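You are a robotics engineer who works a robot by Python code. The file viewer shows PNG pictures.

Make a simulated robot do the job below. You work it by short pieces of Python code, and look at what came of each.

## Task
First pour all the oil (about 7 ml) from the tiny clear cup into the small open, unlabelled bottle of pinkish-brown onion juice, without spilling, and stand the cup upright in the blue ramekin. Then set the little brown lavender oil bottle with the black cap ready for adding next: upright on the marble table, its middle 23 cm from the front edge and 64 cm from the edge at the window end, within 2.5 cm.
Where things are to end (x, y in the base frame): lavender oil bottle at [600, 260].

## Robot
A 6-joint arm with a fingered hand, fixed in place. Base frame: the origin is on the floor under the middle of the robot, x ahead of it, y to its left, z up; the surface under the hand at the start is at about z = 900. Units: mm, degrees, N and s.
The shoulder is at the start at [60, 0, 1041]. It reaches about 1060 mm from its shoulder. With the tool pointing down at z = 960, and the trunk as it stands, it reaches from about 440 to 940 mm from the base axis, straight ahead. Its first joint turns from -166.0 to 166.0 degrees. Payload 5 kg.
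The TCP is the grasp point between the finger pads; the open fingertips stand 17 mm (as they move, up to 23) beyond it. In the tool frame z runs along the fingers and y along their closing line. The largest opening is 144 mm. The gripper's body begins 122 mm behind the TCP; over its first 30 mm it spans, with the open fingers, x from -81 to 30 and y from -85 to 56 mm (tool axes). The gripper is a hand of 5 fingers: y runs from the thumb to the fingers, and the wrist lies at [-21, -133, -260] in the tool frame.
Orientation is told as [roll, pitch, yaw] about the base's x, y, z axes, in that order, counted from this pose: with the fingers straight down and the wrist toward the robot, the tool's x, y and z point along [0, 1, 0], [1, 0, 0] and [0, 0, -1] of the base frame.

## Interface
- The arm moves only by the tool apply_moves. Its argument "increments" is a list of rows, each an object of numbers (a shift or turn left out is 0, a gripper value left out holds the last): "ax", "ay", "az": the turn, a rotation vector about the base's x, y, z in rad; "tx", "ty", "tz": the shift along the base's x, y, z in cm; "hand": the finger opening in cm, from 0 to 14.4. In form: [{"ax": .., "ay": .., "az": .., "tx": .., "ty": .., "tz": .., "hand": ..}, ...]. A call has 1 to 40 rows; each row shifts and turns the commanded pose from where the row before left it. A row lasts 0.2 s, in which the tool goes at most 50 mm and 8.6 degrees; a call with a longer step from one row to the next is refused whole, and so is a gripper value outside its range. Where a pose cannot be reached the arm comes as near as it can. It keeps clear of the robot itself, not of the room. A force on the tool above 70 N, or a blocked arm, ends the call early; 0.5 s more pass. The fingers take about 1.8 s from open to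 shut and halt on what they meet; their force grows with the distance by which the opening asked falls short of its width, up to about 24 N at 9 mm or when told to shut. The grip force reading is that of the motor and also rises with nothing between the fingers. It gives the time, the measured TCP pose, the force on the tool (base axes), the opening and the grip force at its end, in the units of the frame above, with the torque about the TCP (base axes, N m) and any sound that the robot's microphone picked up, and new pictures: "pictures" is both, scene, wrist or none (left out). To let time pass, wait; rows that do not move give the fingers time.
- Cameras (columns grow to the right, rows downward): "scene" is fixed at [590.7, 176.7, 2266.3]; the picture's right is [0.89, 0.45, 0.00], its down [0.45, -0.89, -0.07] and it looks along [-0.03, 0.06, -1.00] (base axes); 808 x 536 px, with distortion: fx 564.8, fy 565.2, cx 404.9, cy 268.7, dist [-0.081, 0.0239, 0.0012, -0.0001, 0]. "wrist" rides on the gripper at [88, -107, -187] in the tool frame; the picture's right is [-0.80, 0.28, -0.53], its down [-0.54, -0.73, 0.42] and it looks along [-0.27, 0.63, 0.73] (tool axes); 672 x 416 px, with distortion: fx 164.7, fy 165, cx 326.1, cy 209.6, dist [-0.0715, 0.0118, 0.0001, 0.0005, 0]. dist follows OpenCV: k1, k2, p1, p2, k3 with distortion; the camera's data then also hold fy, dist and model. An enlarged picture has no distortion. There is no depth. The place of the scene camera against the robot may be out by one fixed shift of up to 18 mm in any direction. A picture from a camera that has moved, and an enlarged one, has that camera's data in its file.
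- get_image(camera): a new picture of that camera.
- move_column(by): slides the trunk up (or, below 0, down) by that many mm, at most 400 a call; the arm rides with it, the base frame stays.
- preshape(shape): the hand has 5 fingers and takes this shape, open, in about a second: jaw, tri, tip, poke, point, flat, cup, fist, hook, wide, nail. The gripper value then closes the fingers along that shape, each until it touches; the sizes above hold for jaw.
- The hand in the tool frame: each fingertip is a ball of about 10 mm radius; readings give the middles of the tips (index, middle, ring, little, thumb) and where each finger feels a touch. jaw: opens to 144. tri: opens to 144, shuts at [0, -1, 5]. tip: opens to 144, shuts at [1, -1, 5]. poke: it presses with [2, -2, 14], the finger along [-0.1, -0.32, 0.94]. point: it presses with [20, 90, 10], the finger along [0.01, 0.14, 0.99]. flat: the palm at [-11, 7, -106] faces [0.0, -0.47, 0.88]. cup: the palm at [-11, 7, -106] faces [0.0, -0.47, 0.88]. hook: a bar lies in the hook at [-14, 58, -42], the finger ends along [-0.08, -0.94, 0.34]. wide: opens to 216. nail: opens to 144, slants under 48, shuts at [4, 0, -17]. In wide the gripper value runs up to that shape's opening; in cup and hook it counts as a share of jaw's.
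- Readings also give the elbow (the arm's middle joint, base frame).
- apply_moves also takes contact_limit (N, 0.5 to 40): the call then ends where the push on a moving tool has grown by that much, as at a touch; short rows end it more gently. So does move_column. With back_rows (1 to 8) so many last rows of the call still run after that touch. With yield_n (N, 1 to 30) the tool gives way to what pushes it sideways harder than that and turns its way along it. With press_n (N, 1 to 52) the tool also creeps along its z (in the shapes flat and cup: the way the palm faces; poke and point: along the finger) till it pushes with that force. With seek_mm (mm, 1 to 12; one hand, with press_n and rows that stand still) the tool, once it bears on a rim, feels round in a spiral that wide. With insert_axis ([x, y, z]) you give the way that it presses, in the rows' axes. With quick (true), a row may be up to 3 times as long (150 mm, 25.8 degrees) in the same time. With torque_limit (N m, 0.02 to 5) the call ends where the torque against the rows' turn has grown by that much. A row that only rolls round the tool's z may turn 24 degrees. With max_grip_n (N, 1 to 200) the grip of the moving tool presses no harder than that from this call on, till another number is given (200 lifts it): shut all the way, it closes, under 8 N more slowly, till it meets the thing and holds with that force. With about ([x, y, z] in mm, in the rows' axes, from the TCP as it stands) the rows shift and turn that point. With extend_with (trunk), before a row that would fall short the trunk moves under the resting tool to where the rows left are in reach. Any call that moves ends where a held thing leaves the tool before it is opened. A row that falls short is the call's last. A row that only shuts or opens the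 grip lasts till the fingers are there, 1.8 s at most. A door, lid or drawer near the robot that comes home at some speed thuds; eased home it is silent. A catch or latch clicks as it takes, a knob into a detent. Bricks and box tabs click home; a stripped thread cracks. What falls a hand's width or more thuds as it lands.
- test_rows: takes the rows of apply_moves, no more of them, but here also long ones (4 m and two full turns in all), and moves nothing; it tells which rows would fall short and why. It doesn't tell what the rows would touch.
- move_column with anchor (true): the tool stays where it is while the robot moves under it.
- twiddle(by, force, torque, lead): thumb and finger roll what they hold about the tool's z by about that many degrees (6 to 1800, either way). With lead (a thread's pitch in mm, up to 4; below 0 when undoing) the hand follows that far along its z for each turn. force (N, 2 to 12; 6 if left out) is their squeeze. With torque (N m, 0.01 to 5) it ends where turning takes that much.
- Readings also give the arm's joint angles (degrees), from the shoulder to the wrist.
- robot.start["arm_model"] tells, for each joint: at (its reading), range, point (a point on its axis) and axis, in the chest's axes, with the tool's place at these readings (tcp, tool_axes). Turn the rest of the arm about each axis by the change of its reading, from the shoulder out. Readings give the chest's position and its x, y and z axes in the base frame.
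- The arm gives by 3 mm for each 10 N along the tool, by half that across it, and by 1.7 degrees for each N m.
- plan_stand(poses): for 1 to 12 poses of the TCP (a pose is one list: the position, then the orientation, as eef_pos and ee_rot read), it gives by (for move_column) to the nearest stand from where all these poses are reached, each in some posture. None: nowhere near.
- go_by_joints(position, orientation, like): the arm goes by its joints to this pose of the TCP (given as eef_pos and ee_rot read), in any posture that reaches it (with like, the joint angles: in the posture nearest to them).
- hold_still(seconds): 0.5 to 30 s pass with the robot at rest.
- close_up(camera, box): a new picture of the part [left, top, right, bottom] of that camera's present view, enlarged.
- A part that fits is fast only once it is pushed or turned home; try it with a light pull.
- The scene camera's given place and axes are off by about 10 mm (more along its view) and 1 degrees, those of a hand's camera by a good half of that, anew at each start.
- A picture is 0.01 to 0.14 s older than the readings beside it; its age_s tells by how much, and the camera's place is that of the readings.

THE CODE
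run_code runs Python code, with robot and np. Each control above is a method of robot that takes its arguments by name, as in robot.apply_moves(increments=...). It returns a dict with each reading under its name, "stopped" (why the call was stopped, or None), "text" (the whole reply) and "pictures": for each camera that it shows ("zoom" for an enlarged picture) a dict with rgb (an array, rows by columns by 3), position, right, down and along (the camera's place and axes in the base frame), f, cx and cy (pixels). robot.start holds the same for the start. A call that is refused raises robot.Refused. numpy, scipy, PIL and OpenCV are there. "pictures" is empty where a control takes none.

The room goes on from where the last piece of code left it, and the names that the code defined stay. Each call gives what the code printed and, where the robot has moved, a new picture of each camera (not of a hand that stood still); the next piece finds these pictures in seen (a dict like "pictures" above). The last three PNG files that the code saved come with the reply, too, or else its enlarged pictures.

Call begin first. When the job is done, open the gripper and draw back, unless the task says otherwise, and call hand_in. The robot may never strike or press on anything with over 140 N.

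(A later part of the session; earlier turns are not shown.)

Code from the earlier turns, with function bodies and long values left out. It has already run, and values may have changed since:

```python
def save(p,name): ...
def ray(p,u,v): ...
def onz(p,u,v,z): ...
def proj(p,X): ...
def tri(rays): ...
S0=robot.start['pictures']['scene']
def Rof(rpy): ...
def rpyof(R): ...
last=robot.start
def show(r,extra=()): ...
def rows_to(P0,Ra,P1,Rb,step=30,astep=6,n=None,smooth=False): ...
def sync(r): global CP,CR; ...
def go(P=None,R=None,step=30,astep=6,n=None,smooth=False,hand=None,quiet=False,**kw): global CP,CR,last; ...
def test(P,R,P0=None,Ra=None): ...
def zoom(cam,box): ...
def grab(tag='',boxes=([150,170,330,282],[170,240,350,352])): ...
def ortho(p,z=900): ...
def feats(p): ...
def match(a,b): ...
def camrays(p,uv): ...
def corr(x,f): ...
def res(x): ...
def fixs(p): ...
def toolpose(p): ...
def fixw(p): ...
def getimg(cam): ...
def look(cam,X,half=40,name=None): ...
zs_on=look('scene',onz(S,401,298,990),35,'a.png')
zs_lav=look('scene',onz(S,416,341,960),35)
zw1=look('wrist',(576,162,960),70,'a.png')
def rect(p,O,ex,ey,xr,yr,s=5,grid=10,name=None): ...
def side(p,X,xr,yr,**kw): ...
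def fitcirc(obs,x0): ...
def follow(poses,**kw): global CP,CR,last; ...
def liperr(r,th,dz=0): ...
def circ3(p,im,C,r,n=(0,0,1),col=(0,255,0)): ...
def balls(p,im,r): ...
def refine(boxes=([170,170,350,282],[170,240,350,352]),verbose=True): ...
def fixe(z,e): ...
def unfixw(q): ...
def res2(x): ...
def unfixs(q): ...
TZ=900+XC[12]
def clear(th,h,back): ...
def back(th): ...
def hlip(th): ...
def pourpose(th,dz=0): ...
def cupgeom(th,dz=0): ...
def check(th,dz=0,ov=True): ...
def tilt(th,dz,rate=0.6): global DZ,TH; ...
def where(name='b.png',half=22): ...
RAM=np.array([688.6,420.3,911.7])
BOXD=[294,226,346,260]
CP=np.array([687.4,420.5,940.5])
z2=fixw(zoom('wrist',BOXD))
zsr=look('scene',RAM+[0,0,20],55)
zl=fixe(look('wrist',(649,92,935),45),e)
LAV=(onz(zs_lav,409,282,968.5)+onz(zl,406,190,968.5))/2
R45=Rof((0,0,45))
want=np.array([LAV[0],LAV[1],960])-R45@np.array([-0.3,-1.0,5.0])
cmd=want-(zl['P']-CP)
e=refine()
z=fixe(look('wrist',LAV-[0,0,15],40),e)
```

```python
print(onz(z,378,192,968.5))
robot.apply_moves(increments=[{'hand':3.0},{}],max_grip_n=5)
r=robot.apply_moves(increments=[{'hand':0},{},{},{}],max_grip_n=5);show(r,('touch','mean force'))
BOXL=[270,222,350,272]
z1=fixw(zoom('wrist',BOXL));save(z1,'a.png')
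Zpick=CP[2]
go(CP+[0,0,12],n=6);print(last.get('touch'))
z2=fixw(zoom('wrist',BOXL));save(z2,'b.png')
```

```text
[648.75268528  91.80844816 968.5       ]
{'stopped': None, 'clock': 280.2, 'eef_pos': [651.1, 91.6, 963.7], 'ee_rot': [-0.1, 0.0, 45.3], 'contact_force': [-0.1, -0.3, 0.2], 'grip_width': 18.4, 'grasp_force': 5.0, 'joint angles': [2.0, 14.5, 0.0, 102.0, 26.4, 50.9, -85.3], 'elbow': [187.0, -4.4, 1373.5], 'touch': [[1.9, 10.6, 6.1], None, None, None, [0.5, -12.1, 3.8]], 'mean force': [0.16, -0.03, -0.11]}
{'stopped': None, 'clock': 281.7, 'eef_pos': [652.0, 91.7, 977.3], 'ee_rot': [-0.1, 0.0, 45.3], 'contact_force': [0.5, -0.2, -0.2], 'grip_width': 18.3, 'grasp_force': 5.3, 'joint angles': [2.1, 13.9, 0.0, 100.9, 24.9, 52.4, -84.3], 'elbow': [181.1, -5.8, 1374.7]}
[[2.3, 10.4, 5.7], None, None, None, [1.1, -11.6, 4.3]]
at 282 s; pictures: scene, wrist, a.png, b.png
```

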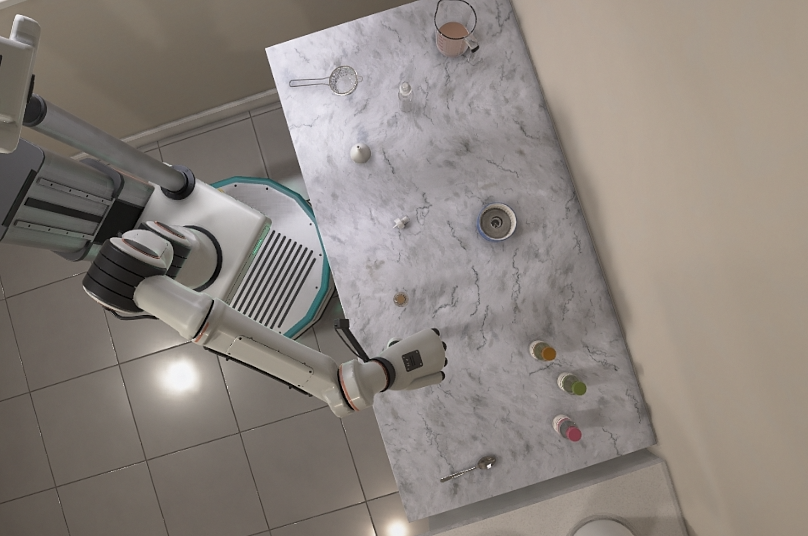

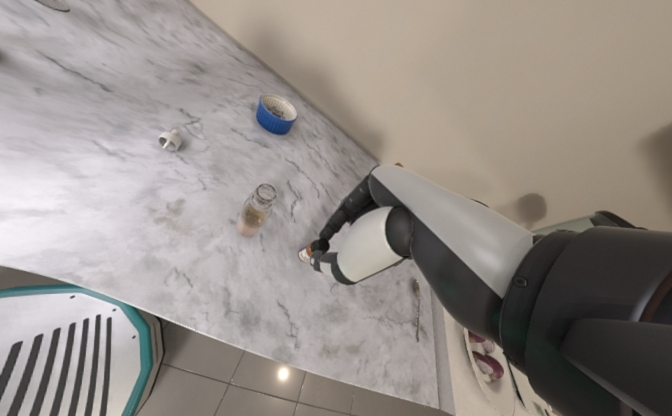

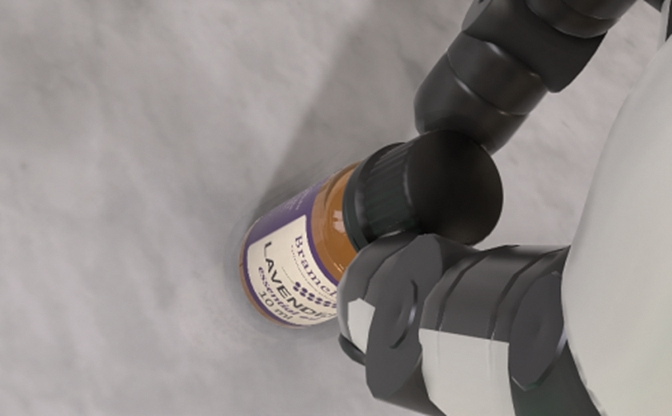

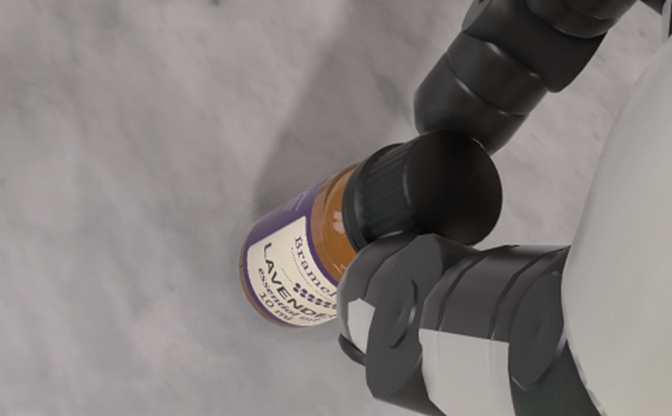

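```python
S=fixs(S0)
c1=onz(S,265,49,TZ);c2=onz(S,411,521,TZ)
tv=(c2-c1)/np.linalg.norm(c2-c1);nv=np.array([-tv[1],tv[0],0])
print('from edges',(c1+640*tv+230*nv).round(1))
go(CP+[0,0,125],smooth=True,step=20,quiet=True)
go((602,260,1100),smooth=True,step=20,quiet=True)
go((602,260,1030),smooth=True,step=15,quiet=True)
go((602,260,Zpick+12),n=12,contact_limit=3,quiet=True)
z2=fixw(zoom('wrist',BOXL));save(z2,'a.png')
r=go((602,260,Zpick-3),n=15,contact_limit=1.8)
r=robot.hold_still(seconds=0.8);show(r,('mean force','touch'))
z2=fixw(zoom('wrist',BOXL));save(z2,'b.png')
e=refine();print(fixe(z2,e)['P'])
```

```text
from edges [610.3 259.5 902.5]
STOPPED clock: 296.8
eef_pos: [602.1, 259.9, 964.2]
ee_rot: [-0.1, 0.0, 45.3]
contact_force: [0.1, -0.7, 1.6]
torque: [0.0, -0.02, -0.02]
grip_width: 18.1
grasp_force: 4.8
shape: tip
fingertips: [[0.3, 18.2, 5.8], [-12.4, -4.1, -80.1], [-36.5, -7.4, -90.6], [-51.2, -8.5, -99.6], [1.2, -21.0, 3.7]]
touch: [[1.8, 10.0, 5.4], -, -, -, [1.3, -12.1, 3.9]]
joint angles: [-18.0, 10.7, 0.0, 107.0, 21.4, 37.4, -58.9]
elbow: [157.4, 32.3, 1380.0]
joints allow a turn about the tool's z of: [10.0, -90.0]
trunk travel left (down, up): [-450.0, 140.0]
chest position: [0.7, 0.7, 1040.4]
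chest axes: [[1.0, 0.0, -0.0009], [0.0, 1.0, -0.0009], [0.0009, 0.0009, 1.0]]
stopped in row 15: the force on the tool changed by as much as was asked; the commanded pose now lies on the row's line, as far along as the tool got
{'stopped': None, 'clock': 297.6, 'eef_pos': [602.1, 259.9, 964.3], 'ee_rot': [-0.1, 0.0, 45.3], 'contact_force': [0.3, 0.1, 1.3], 'grip_width': 18.1, 'grasp_force': 5.5, 'joint angles': [-18.0, 10.7, 0.0, 107.0, 21.4, 37.4, -58.9], 'elbow': [157.4, 32.3, 1380.0], 'mean force': [-0.3, -0.43, 0.68], 'touch': [[2.1, 10.3, 6.1], None, None, None, [1.0, -12.0, 3.6]]}
n 566 tool err [-0.5  -0.26  1.78 -0.06  0.01  0.03] rms 0.22
[601.11408121 260.4409568  965.53959268]
at 298 s; pictures: scene, wrist, a.png, b.png
```

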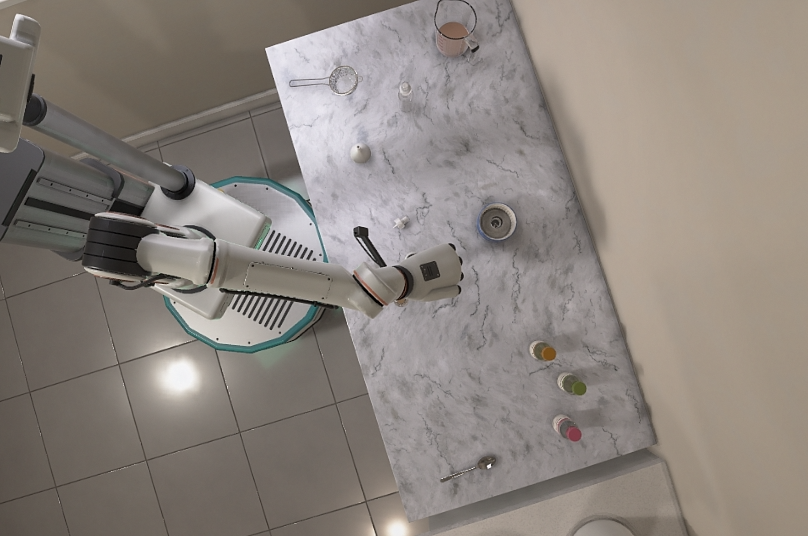

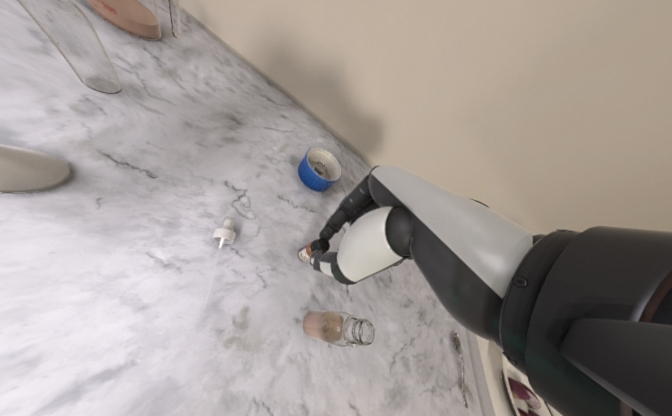

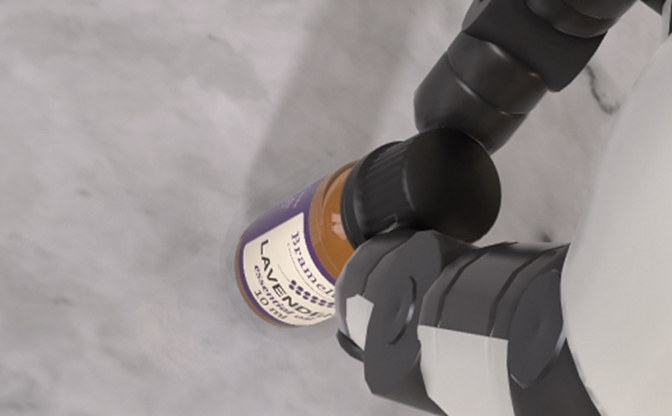

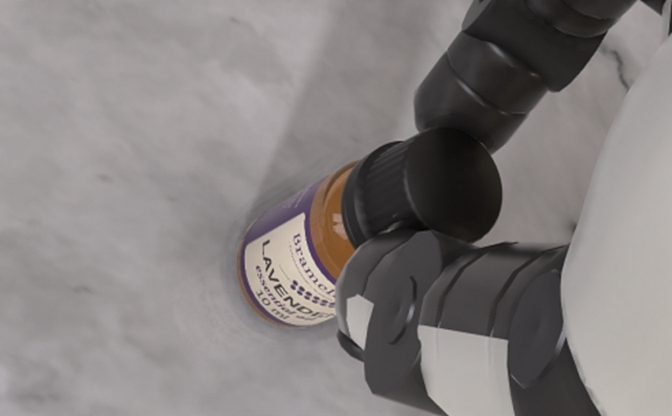

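```python
r=robot.apply_moves(increments=[{'hand':4.4},{},{},{}]);show(r,('touch',))
r=robot.hold_still(seconds=1.0);print(r.get('touch'),r['grip_width'])
z2=fixw(zoom('wrist',BOXL));save(z2,'a.png')
r=go(CP+[0,0,50],step=6,quiet=True)
if r['stopped']: print('call ended early')
else:
    go(CP+[0,0,130],step=20,quiet=True)
    go((600,20,1250),(0,0,0),step=30,hand=100)
    robot.hold_still(seconds=2)
    zf=look('scene',(620,280,930),190,'b.png')
    zl2=look('scene',(600,260,960),35,'c.png')
```

```text
{'stopped': None, 'clock': 299.8, 'eef_pos': [602.2, 259.9, 964.0], 'ee_rot': [-0.1, 0.0, 45.3], 'contact_force': [-0.6, -0.8, 0.3], 'grip_width': 44.1, 'grasp_force': 0.0, 'joint angles': [-18.0, 10.7, 0.0, 107.1, 21.4, 37.3, -59.0], 'elbow': [157.4, 32.3, 1380.0], 'touch': None}
None 44.1
{'stopped': None, 'clock': 307.1, 'eef_pos': [599.7, 18.9, 1251.1], 'ee_rot': [0.1, 0.2, -0.1], 'contact_force': [-0.4, -0.1, 0.0], 'grip_width': 101.0, 'grasp_force': 0.0, 'joint angles': [0.4, -4.7, 0.0, 83.8, -20.9, 75.3, -21.4], 'elbow': [69.4, 0.6, 1397.8]}
at 309 s; pictures: scene, wrist, a.png, b.png, c.png
```

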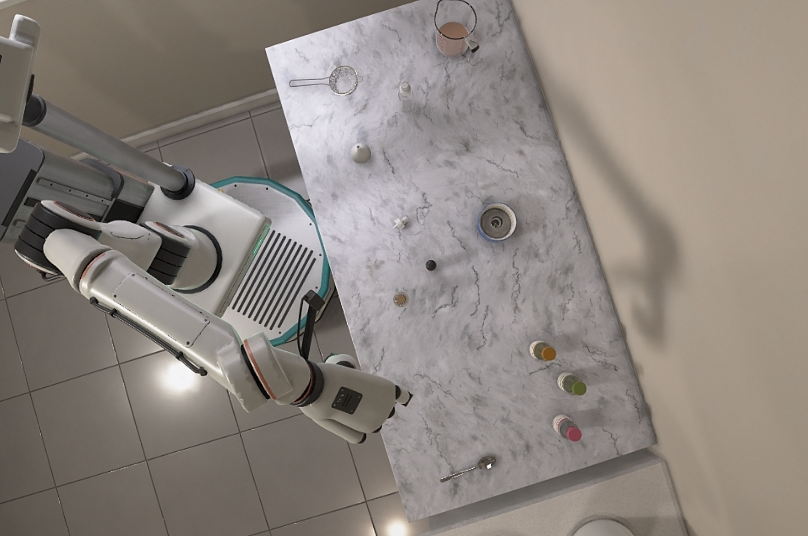

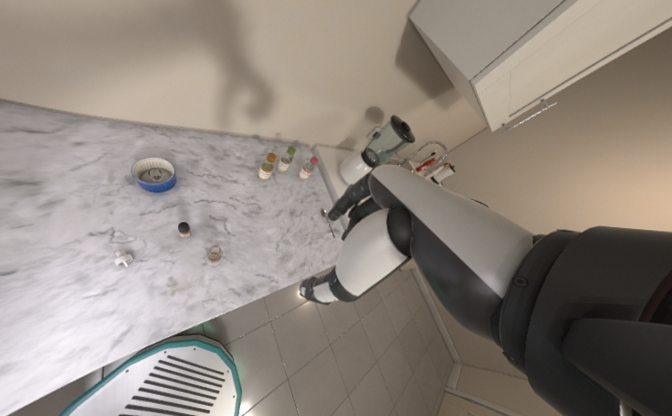

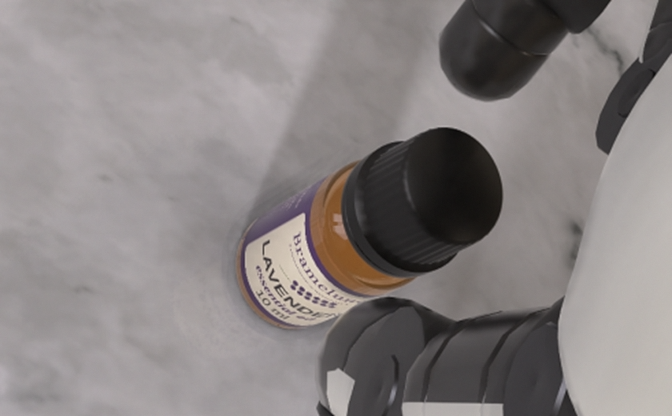

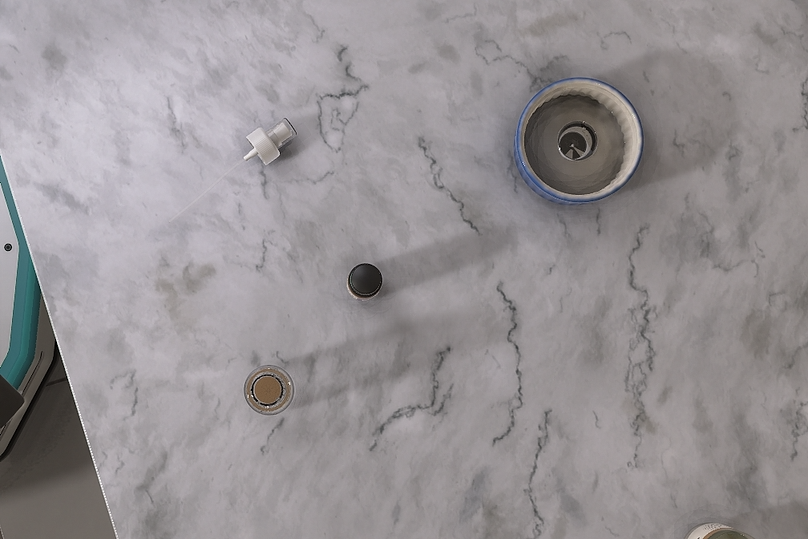

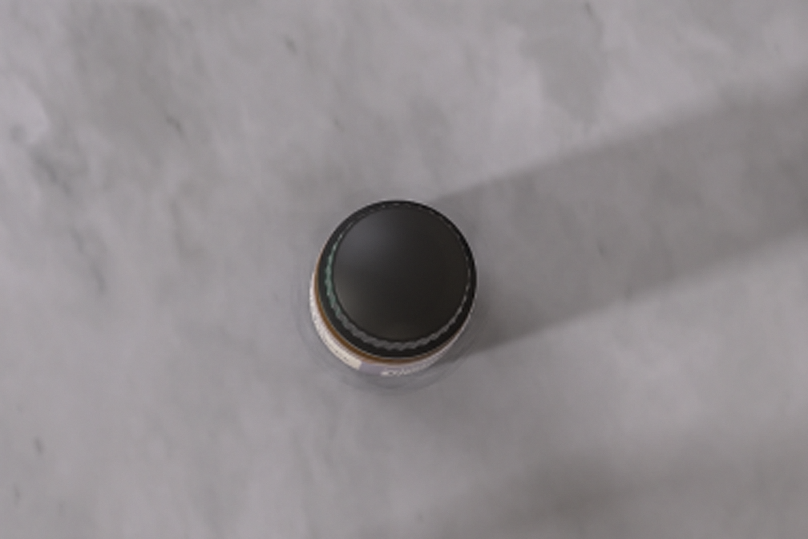

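```python
L=onz(zl2,401,273,968);print('lavender',L.round(1),'front',((L-c1)@nv).round(),'window end',((L-c1)@tv).round())
z=look('scene',onz(S,401,298,990),35)
save(np.hstack([zs_on['rgb'][:,150:660],z['rgb'][:,150:660]]),'a.png')
z=look('wrist',(577,161,940),60,'b.png')
```

```text
lavender [600.3 259.9 968. ] front 223.0 window end 633.0
at 309 s; pictures: a.png, b.png
```

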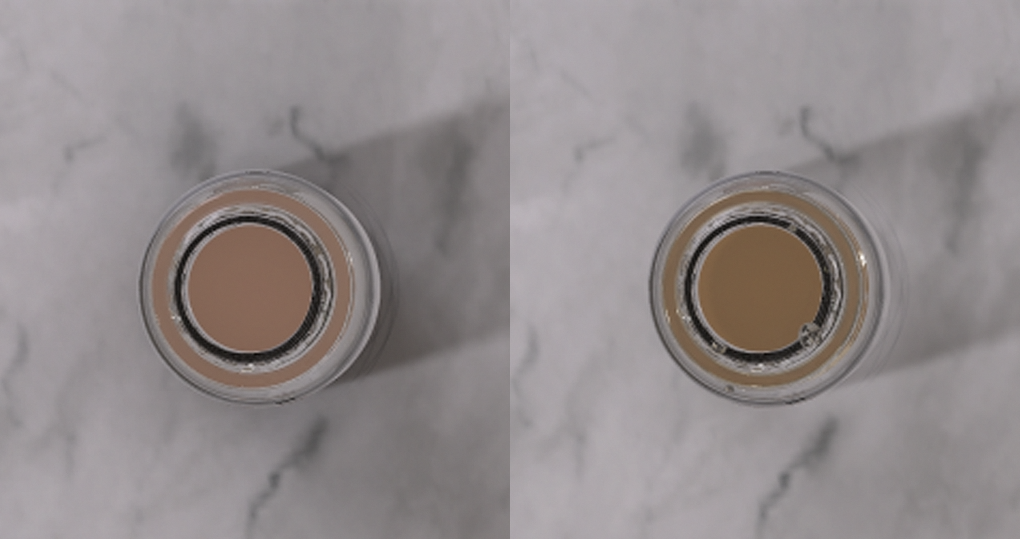

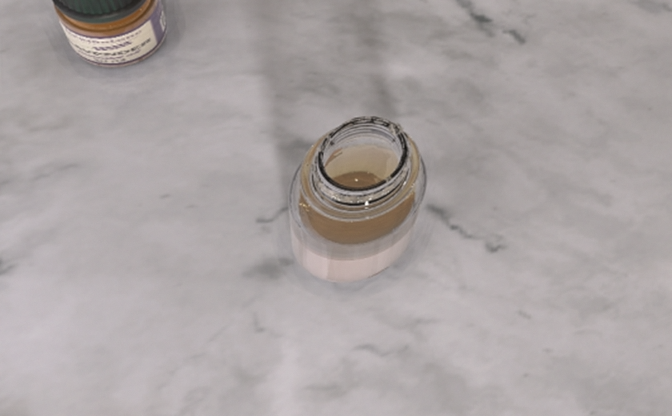

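Request:
hand_in()

```text
Handed in.
```

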